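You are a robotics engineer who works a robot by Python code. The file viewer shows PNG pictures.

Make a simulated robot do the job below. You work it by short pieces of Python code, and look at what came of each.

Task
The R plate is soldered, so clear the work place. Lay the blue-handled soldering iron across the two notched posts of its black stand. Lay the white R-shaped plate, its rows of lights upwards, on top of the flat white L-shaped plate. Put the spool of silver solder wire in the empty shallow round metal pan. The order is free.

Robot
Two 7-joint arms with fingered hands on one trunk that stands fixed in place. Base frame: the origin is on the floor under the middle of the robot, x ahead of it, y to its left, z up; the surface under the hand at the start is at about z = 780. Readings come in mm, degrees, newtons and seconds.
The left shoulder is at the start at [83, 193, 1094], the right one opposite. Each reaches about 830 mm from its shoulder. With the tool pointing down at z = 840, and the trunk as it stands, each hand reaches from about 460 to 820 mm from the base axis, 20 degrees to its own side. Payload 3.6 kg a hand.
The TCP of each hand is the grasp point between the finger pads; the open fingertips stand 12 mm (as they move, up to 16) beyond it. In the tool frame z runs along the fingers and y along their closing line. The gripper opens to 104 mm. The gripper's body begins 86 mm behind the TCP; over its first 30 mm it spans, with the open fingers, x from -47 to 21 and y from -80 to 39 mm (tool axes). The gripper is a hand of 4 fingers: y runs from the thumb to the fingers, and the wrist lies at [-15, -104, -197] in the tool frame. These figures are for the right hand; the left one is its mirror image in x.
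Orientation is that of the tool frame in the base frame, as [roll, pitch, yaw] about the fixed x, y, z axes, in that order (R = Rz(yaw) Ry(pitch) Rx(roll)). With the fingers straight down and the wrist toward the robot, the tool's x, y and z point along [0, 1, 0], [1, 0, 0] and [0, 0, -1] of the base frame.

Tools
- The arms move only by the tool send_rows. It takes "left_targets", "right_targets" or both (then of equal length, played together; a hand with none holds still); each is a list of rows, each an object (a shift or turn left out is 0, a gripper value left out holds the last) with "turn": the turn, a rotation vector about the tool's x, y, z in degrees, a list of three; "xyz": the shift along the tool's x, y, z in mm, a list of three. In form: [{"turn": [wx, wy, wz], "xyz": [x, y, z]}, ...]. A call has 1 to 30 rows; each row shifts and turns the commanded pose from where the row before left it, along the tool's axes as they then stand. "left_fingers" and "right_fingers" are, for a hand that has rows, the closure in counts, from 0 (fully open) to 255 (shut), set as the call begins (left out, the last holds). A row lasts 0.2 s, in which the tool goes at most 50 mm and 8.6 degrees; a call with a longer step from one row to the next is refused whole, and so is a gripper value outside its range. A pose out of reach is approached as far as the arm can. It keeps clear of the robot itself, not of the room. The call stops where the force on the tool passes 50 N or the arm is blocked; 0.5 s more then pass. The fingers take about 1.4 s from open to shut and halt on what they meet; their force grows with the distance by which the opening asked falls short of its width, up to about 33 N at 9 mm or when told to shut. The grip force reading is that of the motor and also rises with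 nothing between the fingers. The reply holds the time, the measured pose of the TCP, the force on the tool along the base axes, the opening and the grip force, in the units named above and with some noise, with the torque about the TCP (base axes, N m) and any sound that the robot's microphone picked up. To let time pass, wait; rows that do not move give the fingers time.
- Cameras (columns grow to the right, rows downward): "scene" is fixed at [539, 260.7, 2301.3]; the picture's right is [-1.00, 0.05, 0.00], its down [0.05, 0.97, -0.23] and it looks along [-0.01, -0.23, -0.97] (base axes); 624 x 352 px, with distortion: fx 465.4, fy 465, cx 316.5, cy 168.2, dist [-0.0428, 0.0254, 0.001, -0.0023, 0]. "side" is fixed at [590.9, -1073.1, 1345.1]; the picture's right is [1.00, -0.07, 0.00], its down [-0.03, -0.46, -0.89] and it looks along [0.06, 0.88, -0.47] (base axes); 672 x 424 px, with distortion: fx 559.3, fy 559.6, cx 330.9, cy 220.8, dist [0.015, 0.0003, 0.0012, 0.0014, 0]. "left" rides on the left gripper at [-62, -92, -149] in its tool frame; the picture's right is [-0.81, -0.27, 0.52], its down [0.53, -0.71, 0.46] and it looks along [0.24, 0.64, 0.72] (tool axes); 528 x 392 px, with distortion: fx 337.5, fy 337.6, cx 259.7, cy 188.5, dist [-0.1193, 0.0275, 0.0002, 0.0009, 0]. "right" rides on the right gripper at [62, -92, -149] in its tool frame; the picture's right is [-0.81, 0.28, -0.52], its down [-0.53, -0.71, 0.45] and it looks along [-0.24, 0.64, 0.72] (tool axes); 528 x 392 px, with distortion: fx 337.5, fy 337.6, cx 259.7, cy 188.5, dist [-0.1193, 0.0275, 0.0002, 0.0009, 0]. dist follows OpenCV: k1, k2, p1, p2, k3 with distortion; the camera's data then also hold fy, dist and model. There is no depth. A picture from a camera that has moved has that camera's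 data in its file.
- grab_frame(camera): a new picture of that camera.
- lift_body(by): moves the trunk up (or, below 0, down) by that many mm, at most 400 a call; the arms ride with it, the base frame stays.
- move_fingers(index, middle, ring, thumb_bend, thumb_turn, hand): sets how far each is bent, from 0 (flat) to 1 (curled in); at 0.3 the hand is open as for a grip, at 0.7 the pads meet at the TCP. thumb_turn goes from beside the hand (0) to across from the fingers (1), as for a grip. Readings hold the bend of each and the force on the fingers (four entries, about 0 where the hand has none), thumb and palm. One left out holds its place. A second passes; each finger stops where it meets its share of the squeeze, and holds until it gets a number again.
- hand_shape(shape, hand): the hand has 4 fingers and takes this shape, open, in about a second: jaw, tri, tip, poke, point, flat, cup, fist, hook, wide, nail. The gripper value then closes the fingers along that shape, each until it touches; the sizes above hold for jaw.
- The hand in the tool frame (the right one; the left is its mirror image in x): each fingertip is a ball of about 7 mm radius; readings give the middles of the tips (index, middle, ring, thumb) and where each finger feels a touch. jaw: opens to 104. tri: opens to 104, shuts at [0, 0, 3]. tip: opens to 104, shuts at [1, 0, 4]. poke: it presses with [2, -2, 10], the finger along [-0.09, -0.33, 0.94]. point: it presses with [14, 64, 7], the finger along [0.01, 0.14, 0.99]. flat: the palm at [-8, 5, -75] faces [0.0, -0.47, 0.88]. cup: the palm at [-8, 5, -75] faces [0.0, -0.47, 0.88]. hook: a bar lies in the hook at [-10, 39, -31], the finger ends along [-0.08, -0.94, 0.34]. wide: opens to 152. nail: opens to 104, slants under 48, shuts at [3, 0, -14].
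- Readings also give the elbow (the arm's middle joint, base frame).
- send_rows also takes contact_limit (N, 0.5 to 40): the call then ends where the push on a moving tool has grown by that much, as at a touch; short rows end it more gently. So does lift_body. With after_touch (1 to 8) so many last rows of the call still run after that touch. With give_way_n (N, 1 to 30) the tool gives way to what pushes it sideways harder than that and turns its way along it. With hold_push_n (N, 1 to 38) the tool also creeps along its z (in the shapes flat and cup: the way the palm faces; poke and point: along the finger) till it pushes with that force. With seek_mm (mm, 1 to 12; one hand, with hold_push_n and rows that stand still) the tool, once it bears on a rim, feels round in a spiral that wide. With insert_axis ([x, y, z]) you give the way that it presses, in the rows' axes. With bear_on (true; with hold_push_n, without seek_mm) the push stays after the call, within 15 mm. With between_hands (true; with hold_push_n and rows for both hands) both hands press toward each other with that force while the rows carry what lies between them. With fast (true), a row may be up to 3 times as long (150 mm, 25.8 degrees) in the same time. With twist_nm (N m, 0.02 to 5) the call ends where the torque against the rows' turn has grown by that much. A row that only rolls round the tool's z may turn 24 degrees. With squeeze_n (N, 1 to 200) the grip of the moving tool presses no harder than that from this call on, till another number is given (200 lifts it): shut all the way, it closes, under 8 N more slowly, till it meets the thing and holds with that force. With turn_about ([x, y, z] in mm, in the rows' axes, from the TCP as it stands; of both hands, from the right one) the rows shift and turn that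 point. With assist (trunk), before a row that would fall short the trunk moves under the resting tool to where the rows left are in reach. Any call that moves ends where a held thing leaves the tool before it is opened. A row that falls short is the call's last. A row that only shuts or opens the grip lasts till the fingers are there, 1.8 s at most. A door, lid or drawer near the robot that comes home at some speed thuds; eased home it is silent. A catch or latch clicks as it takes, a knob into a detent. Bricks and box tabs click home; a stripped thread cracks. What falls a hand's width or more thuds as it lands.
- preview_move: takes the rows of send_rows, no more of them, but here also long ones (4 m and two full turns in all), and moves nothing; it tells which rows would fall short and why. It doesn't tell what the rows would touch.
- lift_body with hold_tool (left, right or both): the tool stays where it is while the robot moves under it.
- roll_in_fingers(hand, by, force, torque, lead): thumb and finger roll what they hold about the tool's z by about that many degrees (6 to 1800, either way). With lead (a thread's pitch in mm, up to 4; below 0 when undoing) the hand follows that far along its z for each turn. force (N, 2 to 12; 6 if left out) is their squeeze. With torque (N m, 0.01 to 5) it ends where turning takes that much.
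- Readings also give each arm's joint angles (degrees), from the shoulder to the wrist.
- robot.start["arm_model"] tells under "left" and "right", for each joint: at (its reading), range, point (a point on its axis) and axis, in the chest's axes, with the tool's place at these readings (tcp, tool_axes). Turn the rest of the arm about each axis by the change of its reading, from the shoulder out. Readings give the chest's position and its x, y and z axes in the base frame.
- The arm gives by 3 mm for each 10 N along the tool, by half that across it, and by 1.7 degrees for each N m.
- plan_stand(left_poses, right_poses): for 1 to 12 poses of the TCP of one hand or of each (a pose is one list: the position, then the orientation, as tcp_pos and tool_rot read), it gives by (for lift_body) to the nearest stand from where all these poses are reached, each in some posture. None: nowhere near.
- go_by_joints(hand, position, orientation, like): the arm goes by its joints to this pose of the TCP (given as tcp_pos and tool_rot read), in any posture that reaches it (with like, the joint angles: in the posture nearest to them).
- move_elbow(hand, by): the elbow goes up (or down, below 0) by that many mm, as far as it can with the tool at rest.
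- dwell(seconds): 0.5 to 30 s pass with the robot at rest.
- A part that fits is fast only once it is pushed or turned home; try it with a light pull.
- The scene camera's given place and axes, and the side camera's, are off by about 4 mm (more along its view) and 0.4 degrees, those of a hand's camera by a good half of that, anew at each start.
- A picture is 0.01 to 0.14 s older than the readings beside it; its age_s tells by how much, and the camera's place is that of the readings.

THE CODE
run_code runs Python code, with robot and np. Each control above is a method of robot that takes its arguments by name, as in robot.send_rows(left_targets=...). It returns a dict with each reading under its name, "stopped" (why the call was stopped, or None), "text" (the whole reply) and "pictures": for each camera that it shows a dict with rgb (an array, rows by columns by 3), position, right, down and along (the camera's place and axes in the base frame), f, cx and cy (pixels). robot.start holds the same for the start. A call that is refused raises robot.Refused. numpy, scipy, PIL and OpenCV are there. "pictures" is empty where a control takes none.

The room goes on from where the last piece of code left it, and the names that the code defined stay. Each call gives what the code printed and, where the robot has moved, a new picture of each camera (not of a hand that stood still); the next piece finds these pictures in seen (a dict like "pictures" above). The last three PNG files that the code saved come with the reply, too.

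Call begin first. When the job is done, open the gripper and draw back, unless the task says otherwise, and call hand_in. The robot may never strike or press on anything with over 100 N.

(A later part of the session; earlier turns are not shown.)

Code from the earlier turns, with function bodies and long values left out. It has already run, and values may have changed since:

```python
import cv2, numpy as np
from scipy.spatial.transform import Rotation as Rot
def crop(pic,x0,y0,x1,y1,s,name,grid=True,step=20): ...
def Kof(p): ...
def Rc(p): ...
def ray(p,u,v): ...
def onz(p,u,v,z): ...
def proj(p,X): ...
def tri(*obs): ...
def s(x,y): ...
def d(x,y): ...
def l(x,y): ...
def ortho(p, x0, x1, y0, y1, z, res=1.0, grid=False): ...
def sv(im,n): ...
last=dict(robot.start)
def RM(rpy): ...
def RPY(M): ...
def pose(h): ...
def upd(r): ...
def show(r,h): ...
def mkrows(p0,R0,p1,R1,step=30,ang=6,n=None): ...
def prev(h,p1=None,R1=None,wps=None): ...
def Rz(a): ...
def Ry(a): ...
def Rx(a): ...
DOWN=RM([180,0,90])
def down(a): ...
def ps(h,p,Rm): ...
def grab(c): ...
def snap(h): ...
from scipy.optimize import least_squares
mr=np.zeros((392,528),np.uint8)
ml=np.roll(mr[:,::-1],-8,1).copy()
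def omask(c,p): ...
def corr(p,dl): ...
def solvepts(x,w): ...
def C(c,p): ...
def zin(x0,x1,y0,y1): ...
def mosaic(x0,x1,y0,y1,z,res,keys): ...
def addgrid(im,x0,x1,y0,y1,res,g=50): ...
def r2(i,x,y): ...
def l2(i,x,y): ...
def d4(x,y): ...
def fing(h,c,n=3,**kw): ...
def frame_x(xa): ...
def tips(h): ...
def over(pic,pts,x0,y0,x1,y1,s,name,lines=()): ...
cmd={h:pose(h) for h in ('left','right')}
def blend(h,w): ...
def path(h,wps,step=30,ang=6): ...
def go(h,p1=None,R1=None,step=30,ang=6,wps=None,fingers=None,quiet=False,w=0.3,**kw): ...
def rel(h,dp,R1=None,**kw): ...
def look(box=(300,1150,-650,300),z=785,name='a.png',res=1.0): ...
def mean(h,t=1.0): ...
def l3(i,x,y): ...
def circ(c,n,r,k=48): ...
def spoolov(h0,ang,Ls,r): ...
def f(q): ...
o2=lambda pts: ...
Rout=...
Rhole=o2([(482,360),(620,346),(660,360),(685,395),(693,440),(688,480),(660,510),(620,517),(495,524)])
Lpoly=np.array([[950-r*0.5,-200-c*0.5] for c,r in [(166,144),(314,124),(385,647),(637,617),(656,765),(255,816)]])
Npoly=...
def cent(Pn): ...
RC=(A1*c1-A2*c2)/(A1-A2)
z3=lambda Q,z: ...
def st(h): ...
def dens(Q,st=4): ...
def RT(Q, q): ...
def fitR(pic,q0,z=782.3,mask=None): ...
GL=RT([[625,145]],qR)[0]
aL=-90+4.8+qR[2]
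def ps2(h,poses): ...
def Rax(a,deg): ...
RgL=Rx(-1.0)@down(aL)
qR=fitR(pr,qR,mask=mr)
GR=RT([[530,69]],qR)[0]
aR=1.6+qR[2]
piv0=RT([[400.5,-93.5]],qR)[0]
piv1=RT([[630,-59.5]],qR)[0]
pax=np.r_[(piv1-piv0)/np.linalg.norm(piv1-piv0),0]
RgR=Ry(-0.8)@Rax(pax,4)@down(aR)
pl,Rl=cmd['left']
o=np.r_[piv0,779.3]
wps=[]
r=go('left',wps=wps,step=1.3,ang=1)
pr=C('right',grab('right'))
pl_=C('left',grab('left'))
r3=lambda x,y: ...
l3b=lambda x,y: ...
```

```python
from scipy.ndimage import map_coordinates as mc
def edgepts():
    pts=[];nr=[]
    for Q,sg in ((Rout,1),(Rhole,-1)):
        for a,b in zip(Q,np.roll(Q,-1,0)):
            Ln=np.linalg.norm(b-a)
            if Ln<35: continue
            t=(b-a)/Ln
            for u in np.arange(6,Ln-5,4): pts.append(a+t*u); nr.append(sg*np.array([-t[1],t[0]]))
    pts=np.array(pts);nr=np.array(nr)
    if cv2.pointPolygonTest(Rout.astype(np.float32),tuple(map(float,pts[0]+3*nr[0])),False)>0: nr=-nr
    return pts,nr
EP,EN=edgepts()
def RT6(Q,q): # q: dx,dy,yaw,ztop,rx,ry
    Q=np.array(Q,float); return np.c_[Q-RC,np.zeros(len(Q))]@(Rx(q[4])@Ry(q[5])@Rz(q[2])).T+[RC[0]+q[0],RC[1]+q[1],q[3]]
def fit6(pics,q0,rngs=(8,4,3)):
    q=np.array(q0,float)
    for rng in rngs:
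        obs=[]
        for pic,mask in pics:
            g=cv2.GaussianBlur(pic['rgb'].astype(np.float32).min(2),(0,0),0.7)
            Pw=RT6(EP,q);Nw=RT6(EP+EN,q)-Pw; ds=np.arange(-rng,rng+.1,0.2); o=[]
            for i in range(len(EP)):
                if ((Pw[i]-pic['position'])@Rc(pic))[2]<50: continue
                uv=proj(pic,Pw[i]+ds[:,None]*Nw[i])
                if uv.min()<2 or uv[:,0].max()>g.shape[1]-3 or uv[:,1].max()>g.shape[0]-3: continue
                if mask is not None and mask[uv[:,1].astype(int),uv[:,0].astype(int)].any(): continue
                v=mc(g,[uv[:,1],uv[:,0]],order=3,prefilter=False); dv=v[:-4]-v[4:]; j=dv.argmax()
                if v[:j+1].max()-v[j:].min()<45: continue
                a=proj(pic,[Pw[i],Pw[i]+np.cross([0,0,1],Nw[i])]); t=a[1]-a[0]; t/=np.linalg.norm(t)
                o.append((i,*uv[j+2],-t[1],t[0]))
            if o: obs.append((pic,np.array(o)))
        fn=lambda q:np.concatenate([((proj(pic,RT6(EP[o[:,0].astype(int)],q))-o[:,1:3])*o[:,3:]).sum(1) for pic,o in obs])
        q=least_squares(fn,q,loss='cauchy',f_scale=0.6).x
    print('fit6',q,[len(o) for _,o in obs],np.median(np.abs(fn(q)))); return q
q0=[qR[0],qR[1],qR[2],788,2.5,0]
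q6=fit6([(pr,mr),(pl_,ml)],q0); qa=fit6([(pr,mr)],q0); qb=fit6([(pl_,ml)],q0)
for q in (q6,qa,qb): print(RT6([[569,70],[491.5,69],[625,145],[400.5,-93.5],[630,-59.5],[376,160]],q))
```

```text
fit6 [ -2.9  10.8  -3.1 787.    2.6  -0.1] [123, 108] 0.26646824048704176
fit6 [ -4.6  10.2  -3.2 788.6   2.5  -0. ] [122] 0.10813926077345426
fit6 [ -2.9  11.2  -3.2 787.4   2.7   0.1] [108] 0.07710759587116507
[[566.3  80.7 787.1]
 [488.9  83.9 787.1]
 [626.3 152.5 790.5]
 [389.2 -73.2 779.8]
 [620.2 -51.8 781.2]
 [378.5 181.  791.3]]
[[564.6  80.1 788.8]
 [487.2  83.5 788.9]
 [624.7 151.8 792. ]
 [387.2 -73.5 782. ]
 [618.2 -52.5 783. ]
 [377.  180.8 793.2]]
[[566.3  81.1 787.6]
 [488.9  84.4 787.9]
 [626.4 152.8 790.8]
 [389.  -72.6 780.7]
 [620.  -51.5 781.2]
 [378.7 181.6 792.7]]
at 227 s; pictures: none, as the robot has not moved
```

```python
piv=RT6([[400.5,-93.5],[630,-59.5]],qa); pax=piv[1]-piv[0]; pax[2]=0; pax/=np.linalg.norm(pax); o=piv[0]
pl,Rl=cmd['left']
wps=[(o+Rax(pax,a)@(pl-o),Rax(pax,a*0.7)@Rl) for a in (1,2.0)]
r=go('left',wps=wps,step=1.0,ang=1); st('left')
pr=C('right',grab('right')); qa=fit6([(pr,mr)],qa+[0,0,0,4,2,0])
print(RT6([[569,70],[491.5,69],[625,145],[400.5,-93.5],[630,-59.5],[376,160]],qa))
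G3=RT6([[530.3,69]],qa)[0]; Rpl=Rx(qa[4])@Ry(qa[5])@Rz(qa[2]); print(G3)
go('right',[G3[0],G3[1]+0.3,794],Ry(-0.8)@Rpl@down(1.6),step=1.5,ang=1); print(tips('right'))
pr=C('right',grab('right')); qa=fit6([(pr,mr)],qa,rngs=(4,3))
p_,R_=pose('right'); print('in tool',(RT6([[569.5,70],[491.5,69],[567.2,66.1]],qa)-p_)@R_)
pl_=C('left',grab('left')); crop(pl_,130,0,528,392,3,'b.png');
```

```text
t 228.5 stop None | left [625.4, 146.3, 812.3] [-176.1, 0.0, 3.2] F [-0.2, 0.2, -1.9] T [0.06, -0.01, 0.01] open 51.8 grip 20.2 ff [7.1, 8.5, 0.0, 0.0, 15.7, 0.0]
  tips [[-9.8, 31.4, 3.6], [7.8, 35.3, 4.6], [24.9, -4.4, -65.4], [2.3, -36.0, 4.0]] touch [[-13.4, 33.5, 11.3], [5.5, 35.4, 12.4], None, [8.3, -38.1, 11.1]] bend [0.5, 0.48, 1.0, 0.5, 1.0]
fit6 [ -5.3   9.   -3.6 793.6   4.1  -0.3] [119] 0.09792244610432081
[[564.   78.9 793.9]
 [486.5  82.7 793.8]
 [624.5 150.  799.2]
 [385.6 -73.4 782.2]
 [616.8 -53.9 784.7]
 [376.9 180.5 800.2]]
[525.3  80.3 793.8]
t 229.5 stop None | right [527.1, 80.1, 794.8] [179.2, -4.1, 88.1] F [-0.1, -0.2, 0.3] T [0.01, 0.0, 0.01] open 92.3 grip 0.0 ff [0.0, 0.0, 0.1, 0.0, 0.0, 0.0]
[[581.   88.1 791.1]
 [579.6  69.4 790. ]
 [518.9  52.1 847.2]
 [472.6  80.9 790.9]]
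fit6 [ -4.6   8.8  -3.5 792.9   4.2  -0.4] [117] 0.07931465756753438
in tool [[ -0.3  38.    2.1]
 [  0.9 -40.    1.4]
 [ -4.1  35.6   2.1]]
at 230 s; pictures: scene, left, side, b.png
```

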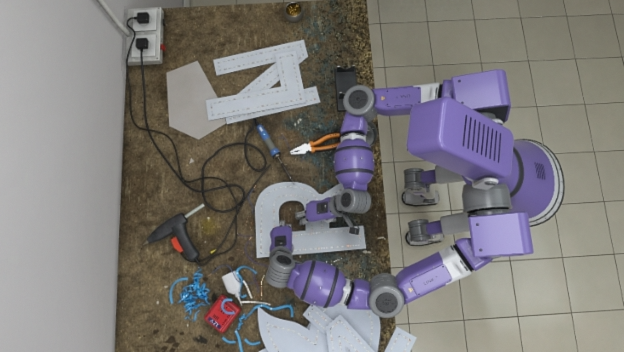

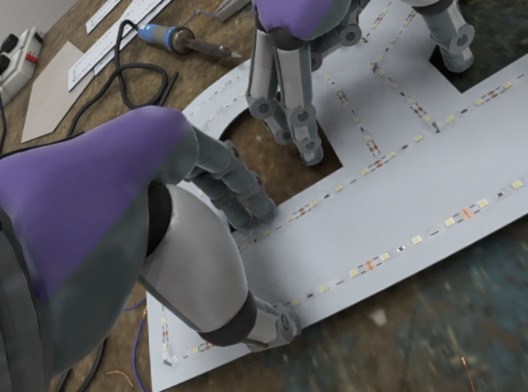

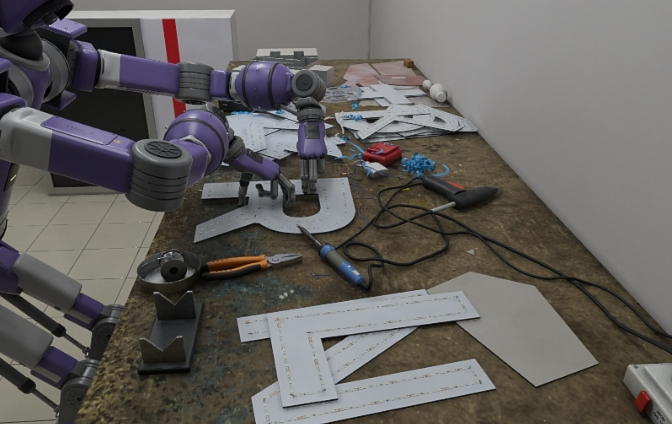

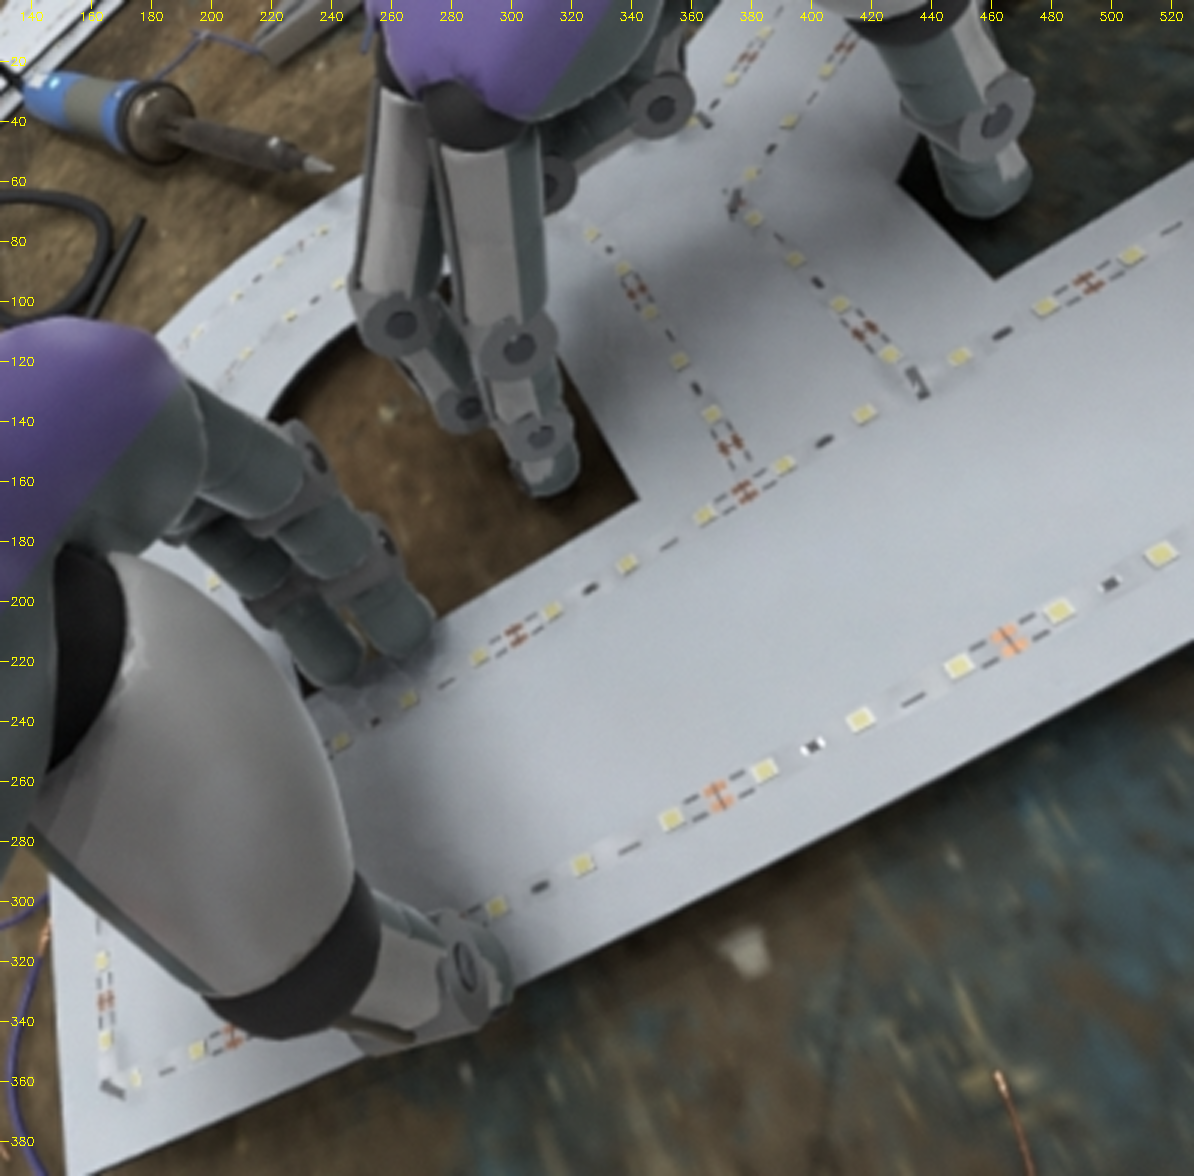

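```python
pl,Rl=cmd['left']
r=go('left',o+Rax(pax,0.7)@(pl-o),Rax(pax,0.6)@Rl,step=1.0,ang=1)
rel('right',[-1,0,-0.7],step=1)
pr=C('right',grab('right')); qa=fit6([(pr,mr)],qa,rngs=(4,3))
p_,R_=pose('right'); print('in tool',(RT6([[569.5,70],[491.5,69],[567.2,66.1]],qa)-p_)@R_)
r=fing('right',255,8,squeeze_n=22); show(r,'right'); st('right'); show(r,'left'); st('left')
pr=C('right',grab('right')); qa=fit6([(pr,mr)],qa,rngs=(4,3))
p_,R_=pose('right'); print('in tool',(RT6([[569.5,70],[491.5,69],[567.2,66.1]],qa)-p_)@R_)
pl_=C('left',grab('left')); crop(pl_,130,0,528,392,3,'b.png');
```

```text
t 230.4 stop None | left [624.9, 147.8, 815.2] [-175.2, 0.5, 3.1] F [-0.8, -0.1, -1.8] T [-0.02, -0.03, 0.04] open 51.8 grip 20.3 ff [7.2, 8.4, 0.1, 0.0, 15.5, 0.1]
t 231.3 stop None | right [523.7, 81.5, 792.8] [179.1, -4.1, 88.1] F [-0.1, -0.7, 0.3] T [0.0, -0.03, 0.0] open 92.3 grip 0.0 ff [0.1, 0.1, 0.0, 0.0, 0.0, 0.0]
fit6 [ -3.5  10.1  -3.6 795.    5.   -0.4] [114] 0.1258029749345247
in tool [[  0.   42.6  -1.9]
 [  1.3 -35.4  -2.8]
 [ -3.8  40.2  -1.9]]
t 233.4 stop stopped in row 6 (left hand): the held thing left the tool; the commanded pose is now the measured one | right [524.3, 80.5, 793.0] [179.2, -4.1, 88.2] F [-0.1, 0.2, 0.1] T [0.06, 0.08, 0.0] open 56.8 grip 21.3 ff [17.5, 10.0, 0.0, 0.0, 26.9, 0.1]
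  tips [[9.3, 40.9, 3.8], [-8.6, 35.7, 3.0], [-24.6, -5.7, -63.1], [-0.7, -32.2, 1.7]] touch [[9.6, 41.0, -7.8], [-8.1, 42.2, -7.8], None, [0.2, -36.1, -17.4]] bend [0.44, 0.49, 1.0, 0.5, 1.0]
t 233.4 stop stopped in row 6 (left hand): the held thing left the tool; the commanded pose is now the measured one | left [625.7, 148.6, 816.3] [-175.5, 0.3, 3.1] F [0.6, -0.5, 0.0] T [0.05, -0.03, 0.01] open 18.9 grip 0.1 ff [0.0, 0.0, 0.0, 0.0, 0.0, 0.0]
  tips [[-9.1, 16.7, 3.7], [8.9, 17.3, 4.2], [24.8, -6.7, -56.1], [-0.3, -17.0, 3.0]] touch [[-13.5, 34.9, 12.6], [6.0, 35.3, 12.1], None, [8.1, -39.4, 10.1]] bend [0.63, 0.62, 0.95, 0.64, 1.0]
fit6 [ -3.8   9.1  -2.1 802.    0.5   5.3] [98] 0.0406173596817887
in tool [[  0.5  41.7  -8.2]
 [  0.4 -35.8 -16.6]
 [ -3.4  39.4  -8.8]]
at 234 s; pictures: scene, right, left, side, b.png
```

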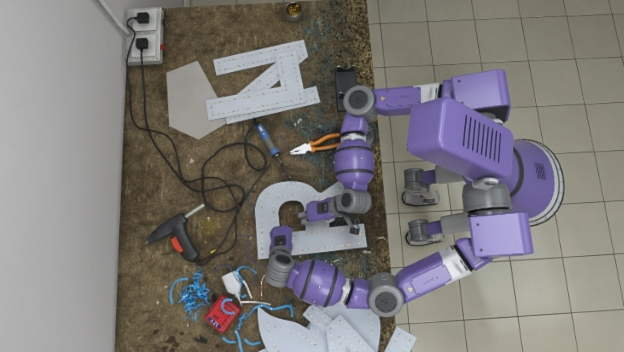

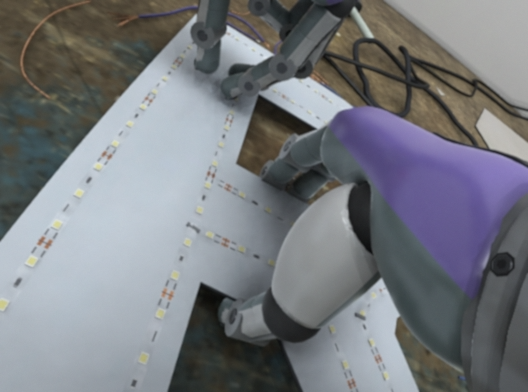

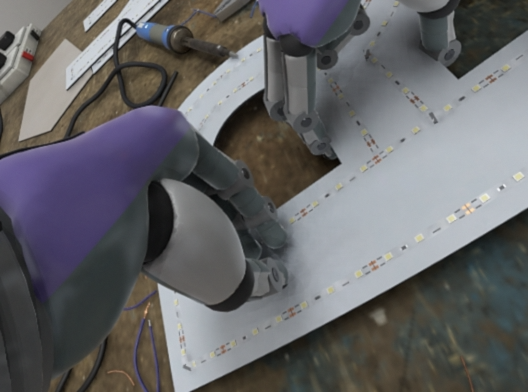

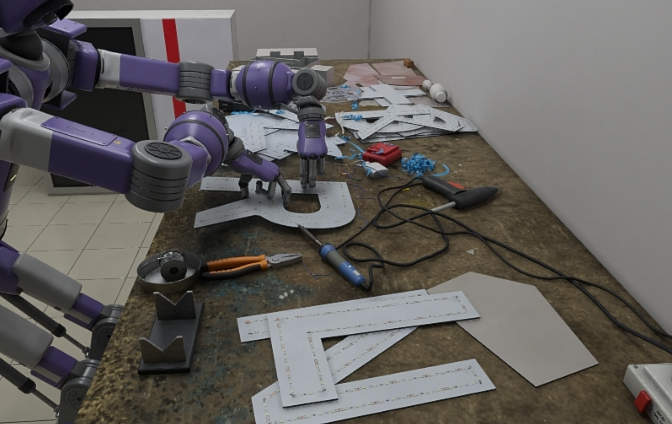

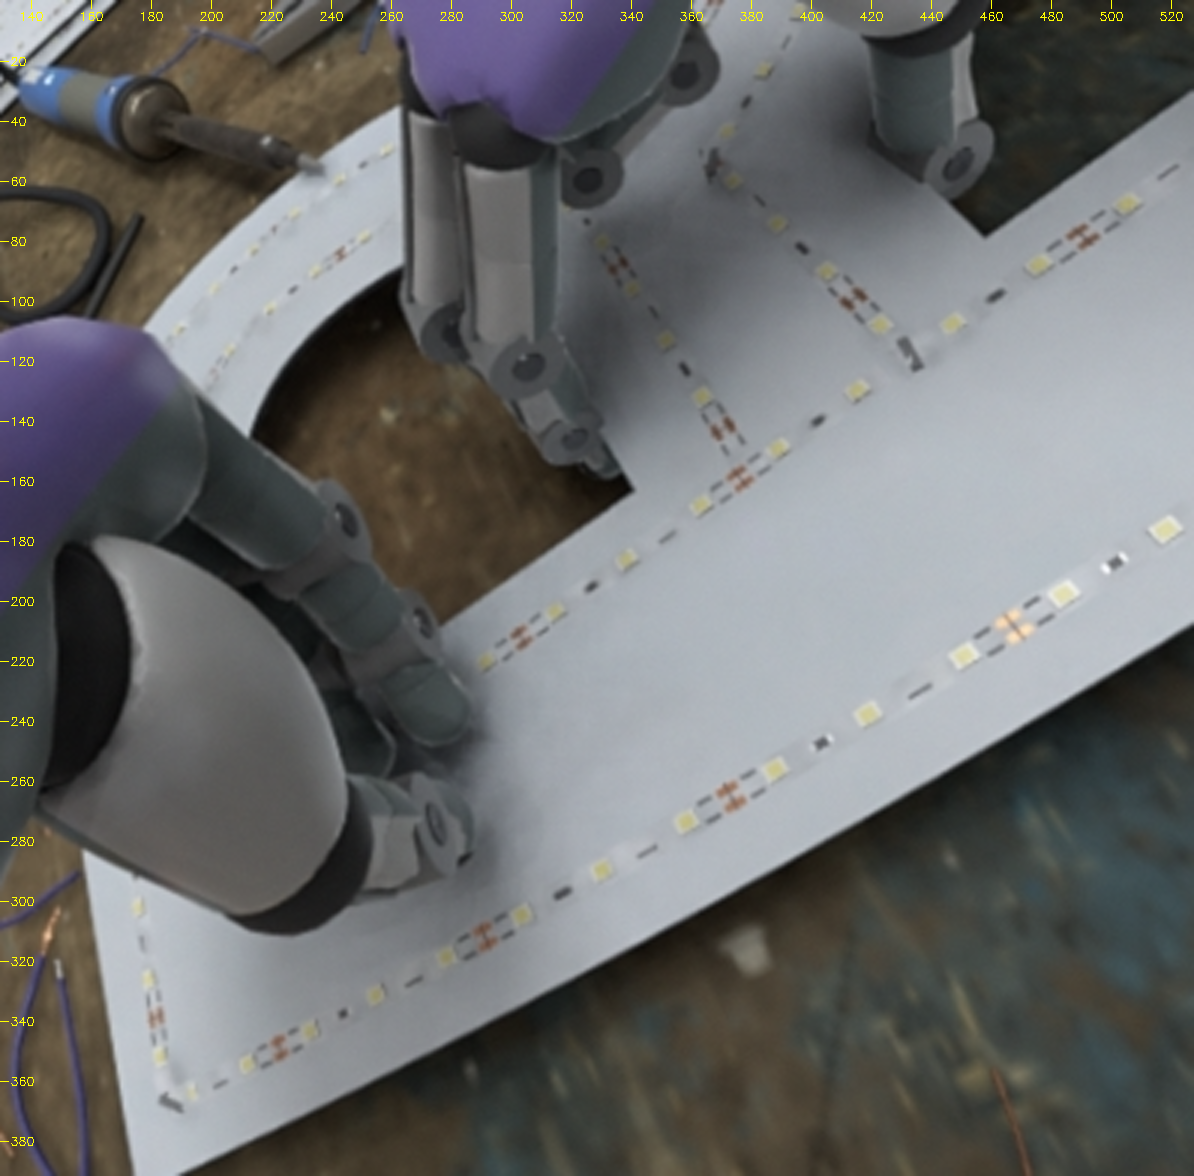

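```python
cmd['left']=pose('left'); cmd['right']=pose('right')
go('left',wps=[(cmd['left'][0]+[8,25,35],None),(cmd['left'][0]+[0,110,130],None)],step=12)
go('left',[520,380,1000],down(-30),step=25,ang=6)
def plate_in_tool(q):
    p_,R_=pose('right'); Rpl=Rx(q[4])@Ry(q[5])@Rz(q[2]); c=np.array([RC[0]+q[0],RC[1]+q[1],q[3]])
    return R_.T@(c-p_),R_.T@Rpl
def q_from(tp):
    p_,R_=pose('right'); c=p_+R_@tp[0]; M_=R_@tp[1]; rx,ry,rz=Rot.from_matrix(M_).as_euler('XYZ',degrees=True)
    return np.array([c[0]-RC[0],c[1]-RC[1],rz,c[2],rx,ry])
def track(name=None):
    global TP,qa
    pr=C('right',grab('right')); qa=fit6([(pr,mr)],q_from(TP),rngs=(8,4,3)); TP=plate_in_tool(qa)
    print('  plate in tool',TP[0],Rot.from_matrix(DOWN@TP[1]).as_euler('XYZ',degrees=True))
    if name: over(pr,[],0,0,528,392,2,name,[RT6(dens(Rout),qa),RT6(dens(Rhole),qa)])
    return qa
def hand_for(c,yaw,rx=0,ry=0):
    Rh=Rx(rx)@Ry(ry)@Rz(yaw)@TP[1].T; return np.array(c,float)-Rh@TP[0],Rh
TP=plate_in_tool(qa); track(); mean('right'); st('right')
rel('right',[-4,28,3],step=3)
track()
c=np.array([RC[0]+qa[0],RC[1]+qa[1],qa[3]])
go('right',*hand_for(c+[0,0,6],qa[2]),step=2,ang=1); mean('right'); st('right')
track('a.png'); crop(grab('side'),180,150,400,300,5,'b.png');
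```

```text
t 237.4 stop None | left [624.2, 258.5, 945.7] [-175.5, 0.3, 3.1] F [-0.3, -0.7, -0.7] T [0.0, 0.0, 0.03] open 0.0 grip 20.2 ff [0.1, 0.0, 0.0, 0.1, 0.0, 0.1]
t 239.9 stop None | left [520.0, 377.5, 1001.2] [179.9, 0.1, 60.3] F [0.8, -0.2, 0.2] T [0.01, 0.01, -0.01] open 0.0 grip 19.9 ff [0.0, 0.1, 0.1, 0.0, 0.0, 0.0]
fit6 [ -3.4   9.1  -2.5 802.    0.3   5.2] [149] 0.17645600015207955
  plate in tool [-3.5 39.9 -8.9] [-4.   5.9 -0.6]
mean [-0.34, -0.07, 0.19] [0.05, 0.11, 0.02] [17.1, 9.9, 0.1, 0.0, 26.3, 0.0] 56.8
  tips [[9.3, 40.9, 3.8], [-8.6, 35.7, 3.0], [-24.7, -5.2, -65.8], [1.3, -32.8, 2.2]] touch [[9.2, 41.2, -7.9], [-9.3, 41.8, -9.3], None, [-0.2, -36.3, -18.0]] bend [0.44, 0.49, 1.0, 0.5, 1.0]
t 243.3 stop None | right [520.9, 110.0, 794.2] [179.3, -4.1, 88.2] F [-0.1, -0.2, -0.3] T [0.0, 0.1, -0.01] open 56.8 grip 22.2 ff [17.6, 9.0, 0.0, 0.0, 26.2, 0.0]
fit6 [ -8.2  38.7  -2.2 805.5  -2.2   5.2] [150] 0.1502004191946135
  plate in tool [ -3.2  38.4 -11.1] [-6.5  5.8 -0.4]
t 244.7 stop None | right [523.0, 110.2, 796.6] [174.7, -6.4, 88.4] F [0.0, -0.4, -2.2] T [0.02, 0.05, -0.01] open 56.8 grip 22.1 ff [17.5, 8.9, 0.0, 0.1, 26.3, 0.0]
mean [-0.05, -0.23, -2.07] [0.03, 0.06, -0.01] [17.5, 8.9, 0.0, 0.0, 26.2, 0.0] 56.8
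  tips [[9.3, 40.9, 3.8], [-9.3, 34.3, 3.2], [-24.7, -5.2, -65.8], [0.5, -33.2, 2.8]] touch [[8.7, 40.9, -6.7], [-7.8, 42.4, -9.0], None, [-0.2, -36.8, -17.9]] bend [0.44, 0.5, 1.0, 0.5, 1.0]
fit6 [ -6.9  38.9  -2.4 810.7  -0.2   0.2] [150] 0.09804942419773793
  plate in tool [ -2.7  38.4 -10.5] [-6.6  5.9 -0.4]
at 246 s; pictures: scene, right, left, side, a.png, b.png
```

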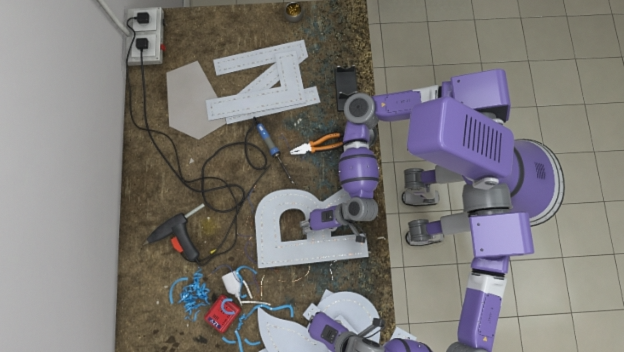

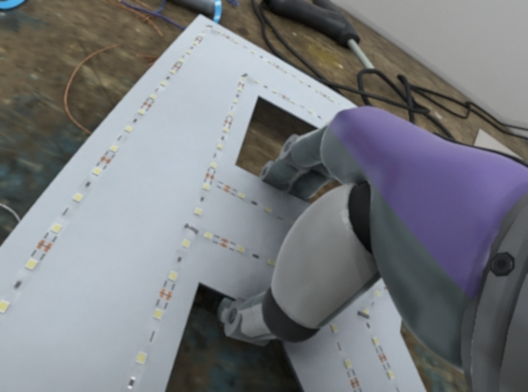

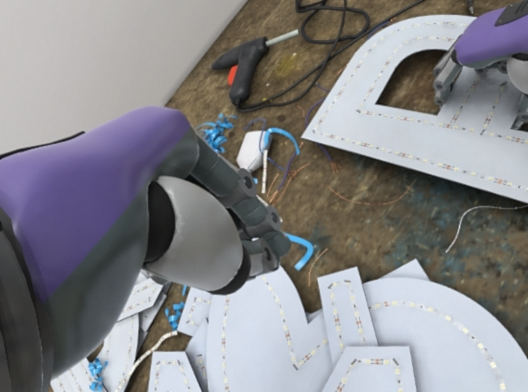

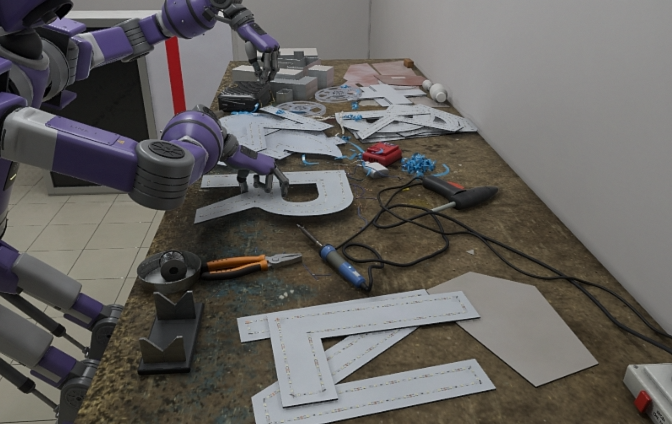

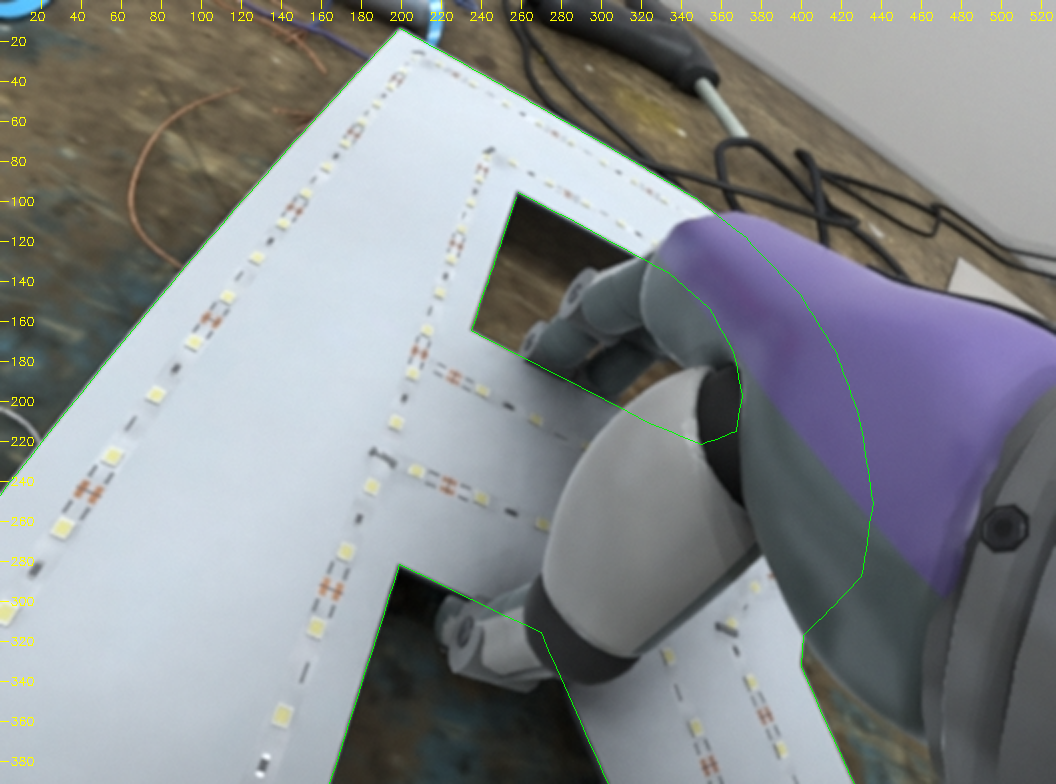

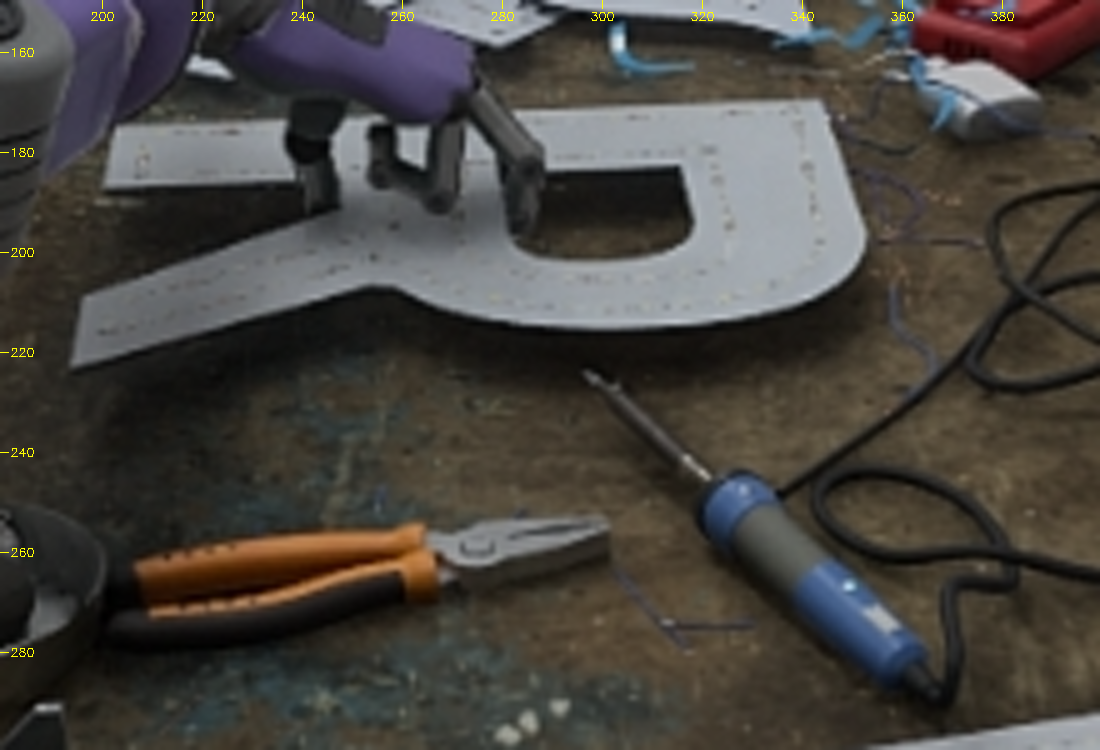

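```python
from scipy.spatial import ConvexHull
eu=Lpoly[0]-Lpoly[5]; aLp=np.degrees(np.arctan2(eu[1],eu[0])); eu/=np.linalg.norm(eu); ev=np.array([eu[1],-eu[0]])
er=Rout[0]-Rout[-1]; aRp=np.degrees(np.arctan2(er[1],er[0])); yawT=aLp-aRp
def qT(du,dv):
    q=np.array([0,0,yawT]); q[:2]=Lpoly[5]+du*eu+dv*ev-RT(Rout[-1:],q)[0]; return q
def rast(Q): 
    m=np.zeros((700,700),np.uint8); cv2.fillPoly(m,[np.round(np.c_[-100-Q[:,1],1050-Q[:,0]]).astype(np.int32)],1); return m
def support(q):
    m=rast(RT(Rout,q))&(1-rast(RT(Rhole,q)))&rast(Lpoly); r_,c_=np.nonzero(m); Pp=np.c_[1050-r_,-100-c_]
    hl=ConvexHull(Pp); return m.sum(),-(hl.equations[:,:2]@(RC+q[:2])+hl.equations[:,2]).max()
for du,dv in ((0,0),(-3,-9),(-15,-20),(-35,-40)): print(du,dv,qT(du,dv),support(qT(du,dv)))
qt=qT(-3,-9); CT=RC+qt[:2]
im=np.full((700,700,3),90,np.uint8); im[rast(Npoly)>0]=(150,150,150); im[rast(Lpoly)>0]=(220,220,255)
for Q in (Rout,Rhole):
    Q=RT(Q,qt); cv2.polylines(im,[np.round(np.c_[-100-Q[:,1],1050-Q[:,0]]).astype(np.int32)],True,(255,0,0),1)
ph,Rh=hand_for([*CT,812],yawT)
for t in (np.array([[9,41,4],[-9,35,4],[0,-33,2],[9,52,4],[-9,52,4],[0,-52,2]])@Rh.T+ph): cv2.circle(im,(int(-100-t[1]),int(1050-t[0])),7,(0,160,0),1)
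sv(im,'a.png')
c=np.array([RC[0]+qa[0],RC[1]+qa[1],qa[3]])
W=[hand_for([c[0],c[1],880],qa[2]),hand_for([640,-60,880],0),hand_for([*CT,880],yawT),hand_for([*CT,805],yawT)]
prev('right',wps=W)
go('right',*W[0],step=6); track(); st('right')
```

```text
0 0 [ 169.8 -479.4    2.4] (np.uint64(28659), np.float64(35.59900512511206))
-3 -9 [ 165.6 -470.8    2.4] (np.uint64(27744), np.float64(45.01052682913905))
-15 -20 [ 152.3 -461.5    2.4] (np.uint64(26782), np.float64(52.90401381899619))
-35 -40 [ 129.8 -444.3    2.4] (np.uint64(23421), np.float64(63.99621144095681))
every row is in reach
right fingertips at the last pose, as now bent (base frame): [[737.0, -391.0, 793.0], [731.0, -409.0, 792.0], [686.0, -435.0, 854.0], [664.0, -404.0, 787.0]]
t 248.4 stop None | right [523.6, 110.2, 866.8] [173.9, -6.6, 88.6] F [0.5, 0.0, -2.3] T [0.02, 0.09, 0.01] open 55.6 grip 21.9 ff [17.5, 8.8, 0.0, 0.0, 26.4, 0.0]
fit6 [ -6.1  37.8  -2.6 880.8   1.8  -0.3] [142] 0.13056745006452958
  plate in tool [ -3.7  39.1 -10.4] [-4.8  5.8 -0.7]
  tips [[7.7, 41.2, 2.6], [-9.3, 34.3, 3.2], [-24.7, -5.2, -65.8], [1.1, -33.5, 1.9]] touch [[9.4, 41.6, -7.8], [-9.4, 41.9, -8.8], None, [0.6, -36.2, -17.4]] bend [0.45, 0.5, 1.0, 0.5, 1.0]
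at 248 s; pictures: scene, right, side, a.png
```

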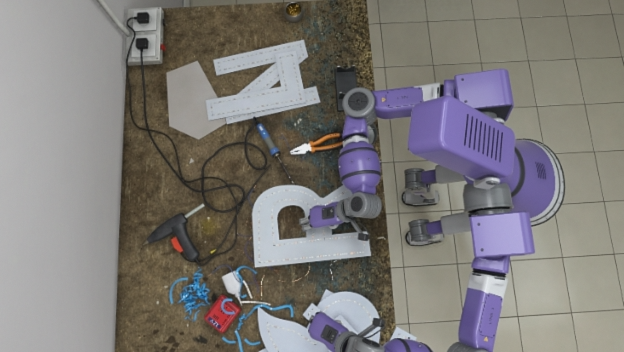

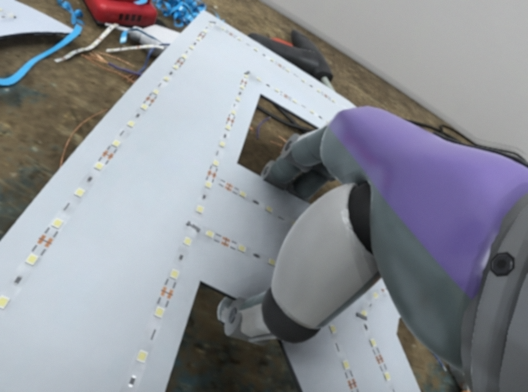

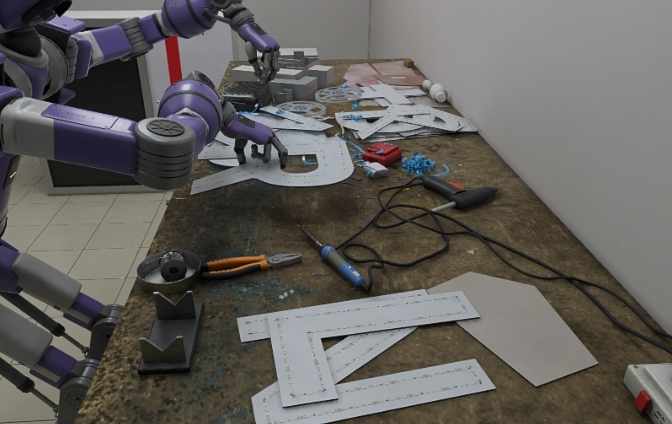

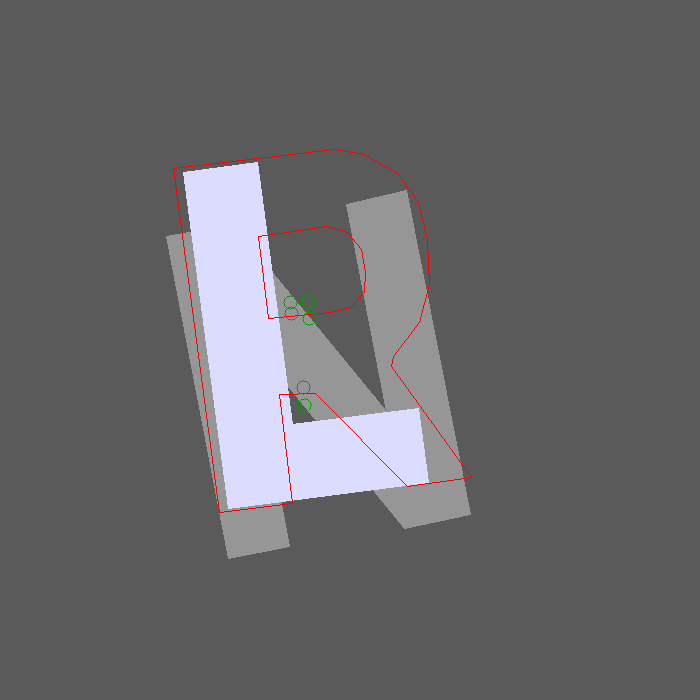

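```python
qt=qT(-6,-11); CT=RC+qt[:2]
go('right',*hand_for([640,-60,880],0),step=9,ang=1); track(); print(last['right_elbow'])
r=go('right',*hand_for([*CT,875],yawT),step=12,ang=1); print(last['right_elbow'],last['right_joint angles'])
track('a.png'); st('right')
```

```text
t 253.1 stop None | right [602.6, -54.5, 866.2] [174.0, -4.7, 91.3] F [0.9, -0.2, -1.8] T [-0.01, 0.12, 0.03] open 55.6 grip 21.8 ff [16.6, 8.4, 0.0, 0.0, 25.0, 0.1]
fit6 [  72.2 -125.     0.6  880.2    0.1   -0.4] [148] 0.0746763031013483
  plate in tool [ -4.1  38.1 -10.4] [-4.7  5.5 -0.3]
[350.7, -348.9, 1036.0]
t 259.5 stop None | right [692.6, -401.0, 858.9] [174.6, -4.9, 93.1] F [0.4, 0.0, -2.4] T [0.0, 0.08, -0.02] open 55.8 grip 22.3 ff [16.3, 8.4, 0.0, 0.0, 24.8, 0.0]
[284.6, -427.0, 1051.6] [108.0, 54.3, -73.2, 60.0, 83.8, -47.2, 1.8]
fit6 [ 164.2 -468.6    2.1  873.7    0.2   -0. ] [138] 0.07047164140889986
  plate in tool [ -2.3  39.9 -11.4] [-4.7  5.4 -0.6]
  tips [[7.3, 39.8, 2.7], [-9.3, 34.3, 3.2], [-24.7, -5.2, -65.8], [-0.1, -33.4, 2.3]] touch [[9.4, 41.2, -8.7], [-9.2, 41.9, -10.1], None, [0.0, -35.9, -18.1]] bend [0.45, 0.5, 1.0, 0.5, 1.0]
at 259 s; pictures: scene, right, side, a.png
```

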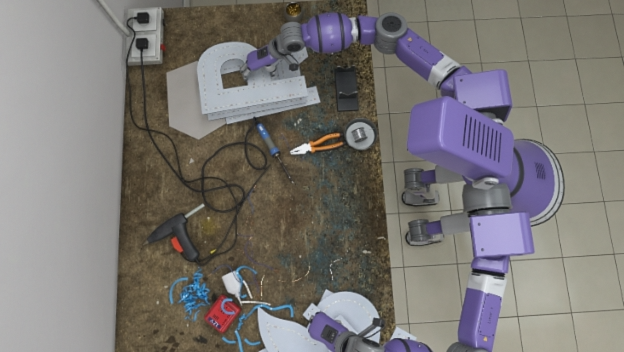

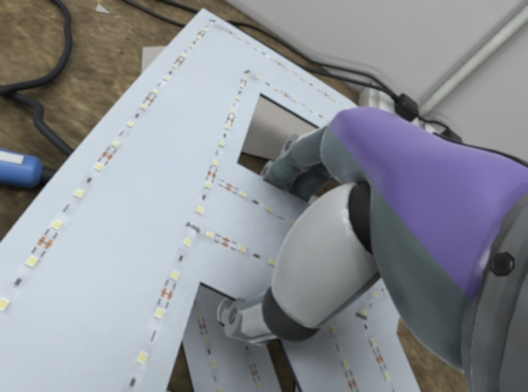

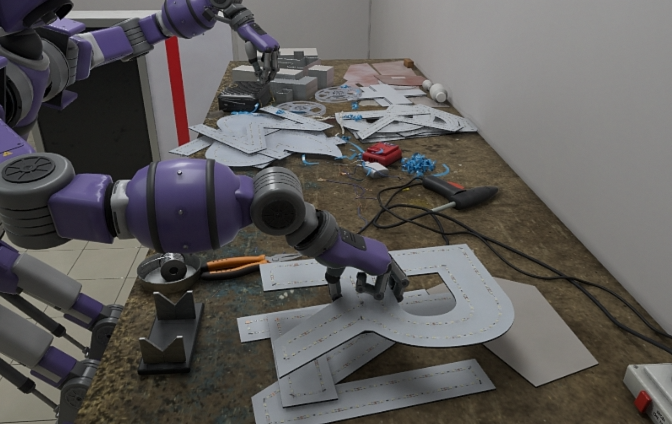

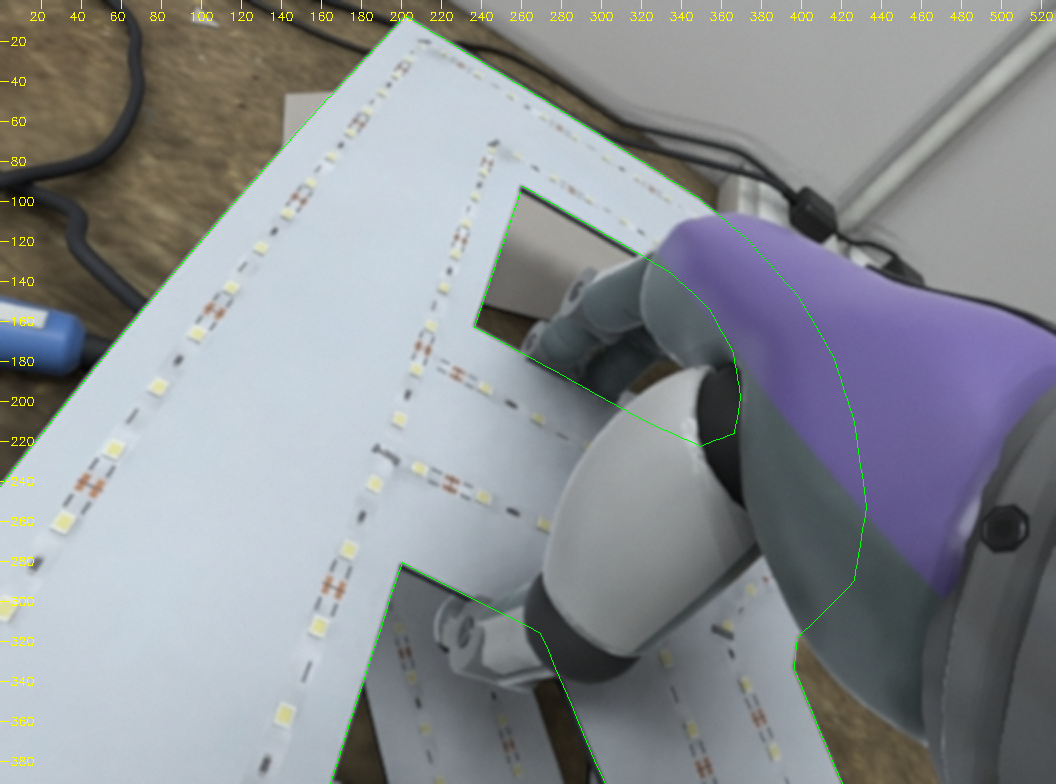

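```python
go('right',*hand_for([*CT,826],yawT,0,4),step=6,ang=1); track()
r=go('right',*hand_for([*CT,816],yawT,0,6),step=3,ang=1,contact_limit=2); track(); print(tips('right'))
print('corners',RT6(Rout[[0,1,5,10,15]],qa))
crop(grab('side'),220,220,560,424,3,'b.png');
```

```text
t 261.6 stop None | right [691.0, -402.7, 813.1] [178.5, -4.9, 93.1] F [0.3, 0.7, -2.0] T [0.0, 0.06, 0.0] open 55.8 grip 21.3 ff [16.3, 8.5, 0.0, 0.1, 24.8, 0.0]
fit6 [ 162.9 -470.1    2.7  825.4    0.     4. ] [89] 0.010857646281725263
  plate in tool [ -2.4  39.3 -11.5] [-4.7  5.5 -0.3]
t 262.7 stop None | right [690.9, -401.4, 805.5] [-179.3, -4.6, 92.8] F [0.1, -0.3, -2.2] T [0.02, 0.06, 0.01] open 55.8 grip 21.6 ff [16.4, 8.7, 0.0, 0.1, 24.7, 0.0]
fit6 [ 162.9 -470.9    2.7  815.2   -0.6    5.9] [86] 0.04710331131620639
  plate in tool [ -4.5  38.9 -10.6] [-4.9  5.3 -0.2]
[[ 730.2 -391.9  802.9]
 [ 725.6 -408.7  801.1]
 [ 688.  -431.5  869.2]
 [ 657.5 -403.   803.6]]
corners [[ 877.7 -273.   798.5]
 [ 897.5 -433.3  798.1]
 [ 808.2 -526.9  808.3]
 [ 571.8 -571.7  833.3]
 [ 535.8 -319.6  834.5]]
at 263 s; pictures: scene, right, side, b.png
```

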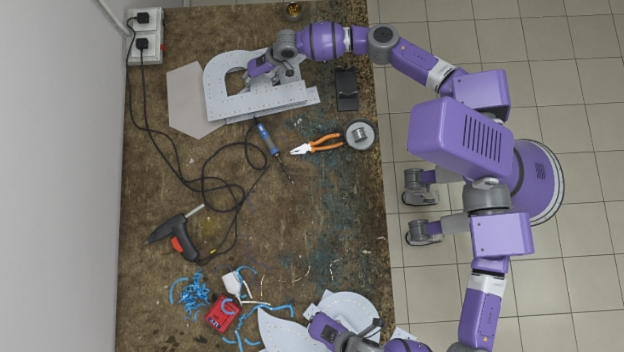

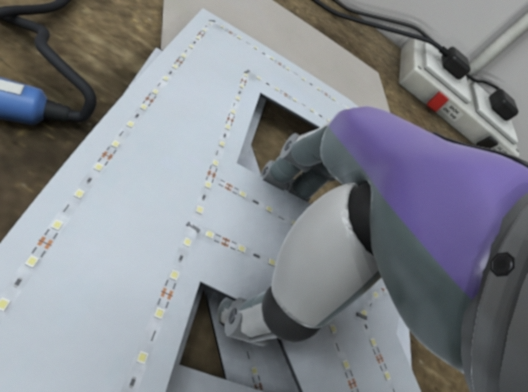

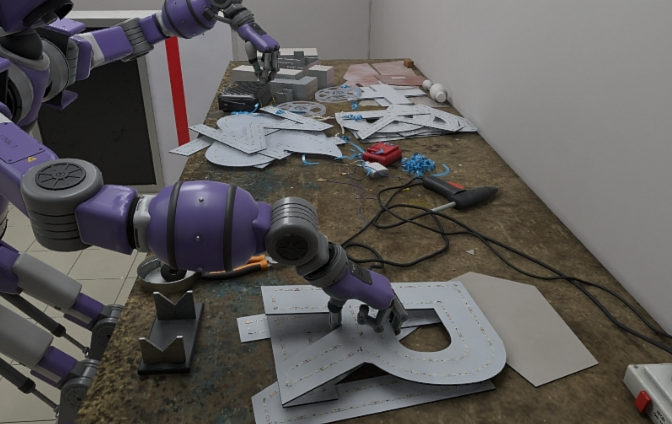

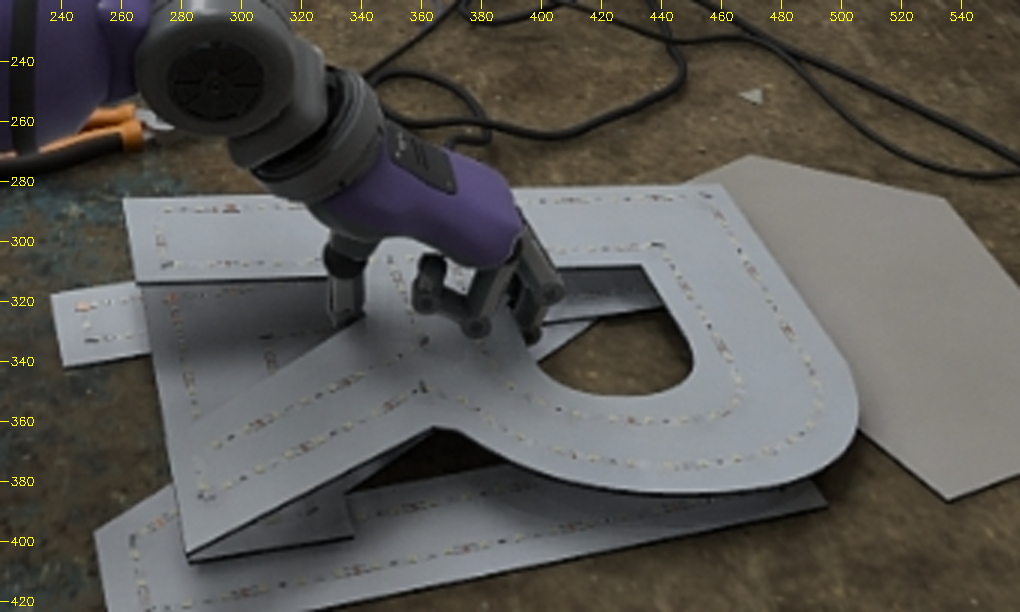

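```python
r=rel('right',[0.5,-0.5,-13],step=1,contact_limit=2); mean('right'); st('right'); track(); print(tips('right'))
print('corners',RT6(Rout[[0,1,5,10,15]],qa))
crop(grab('side'),220,220,560,424,3,'b.png');
```

```text
t 265.8 stop stopped in row 13 (right hand): the force on the tool changed by as much as was asked; the commanded pose now lies on the row's line, as far along as the tool got | right [690.5, -401.4, 795.9] [-179.5, -4.7, 92.9] F [0.0, -0.4, -1.8] T [0.02, 0.04, 0.0] open 55.8 grip 21.4 ff [16.0, 9.6, 0.0, 0.1, 24.9, 0.0]
mean [-0.1, 0.04, -1.74] [-0.01, 0.08, 0.0] [16.0, 9.2, 0.0, 0.0, 25.0, 0.1] 55.8
  tips [[7.3, 39.8, 2.7], [-9.3, 34.3, 3.2], [-24.7, -5.2, -65.8], [-0.1, -33.4, 2.3]] touch [[9.3, 40.7, -8.5], [-9.0, 41.7, -10.0], None, [-0.4, -36.1, -17.9]] bend [0.45, 0.5, 1.0, 0.5, 1.0]
fit6 [ 160.6 -470.2    5.   810.9    1.5    7.7] [77] 1.398395546754551
  plate in tool [ -3.4  37.  -15.5] [-2.8  7.1  2. ]
[[ 729.9 -391.8  793.6]
 [ 725.3 -408.5  791.8]
 [ 687.5 -431.5  859.6]
 [ 657.2 -402.9  794. ]]
corners [[ 869.4 -265.8  795.4]
 [ 895.6 -424.9  787.7]
 [ 810.6 -522.5  796.7]
 [ 577.  -578.   826.6]
 [ 531.  -327.9  839.3]]
at 267 s; pictures: scene, right, side, b.png
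```

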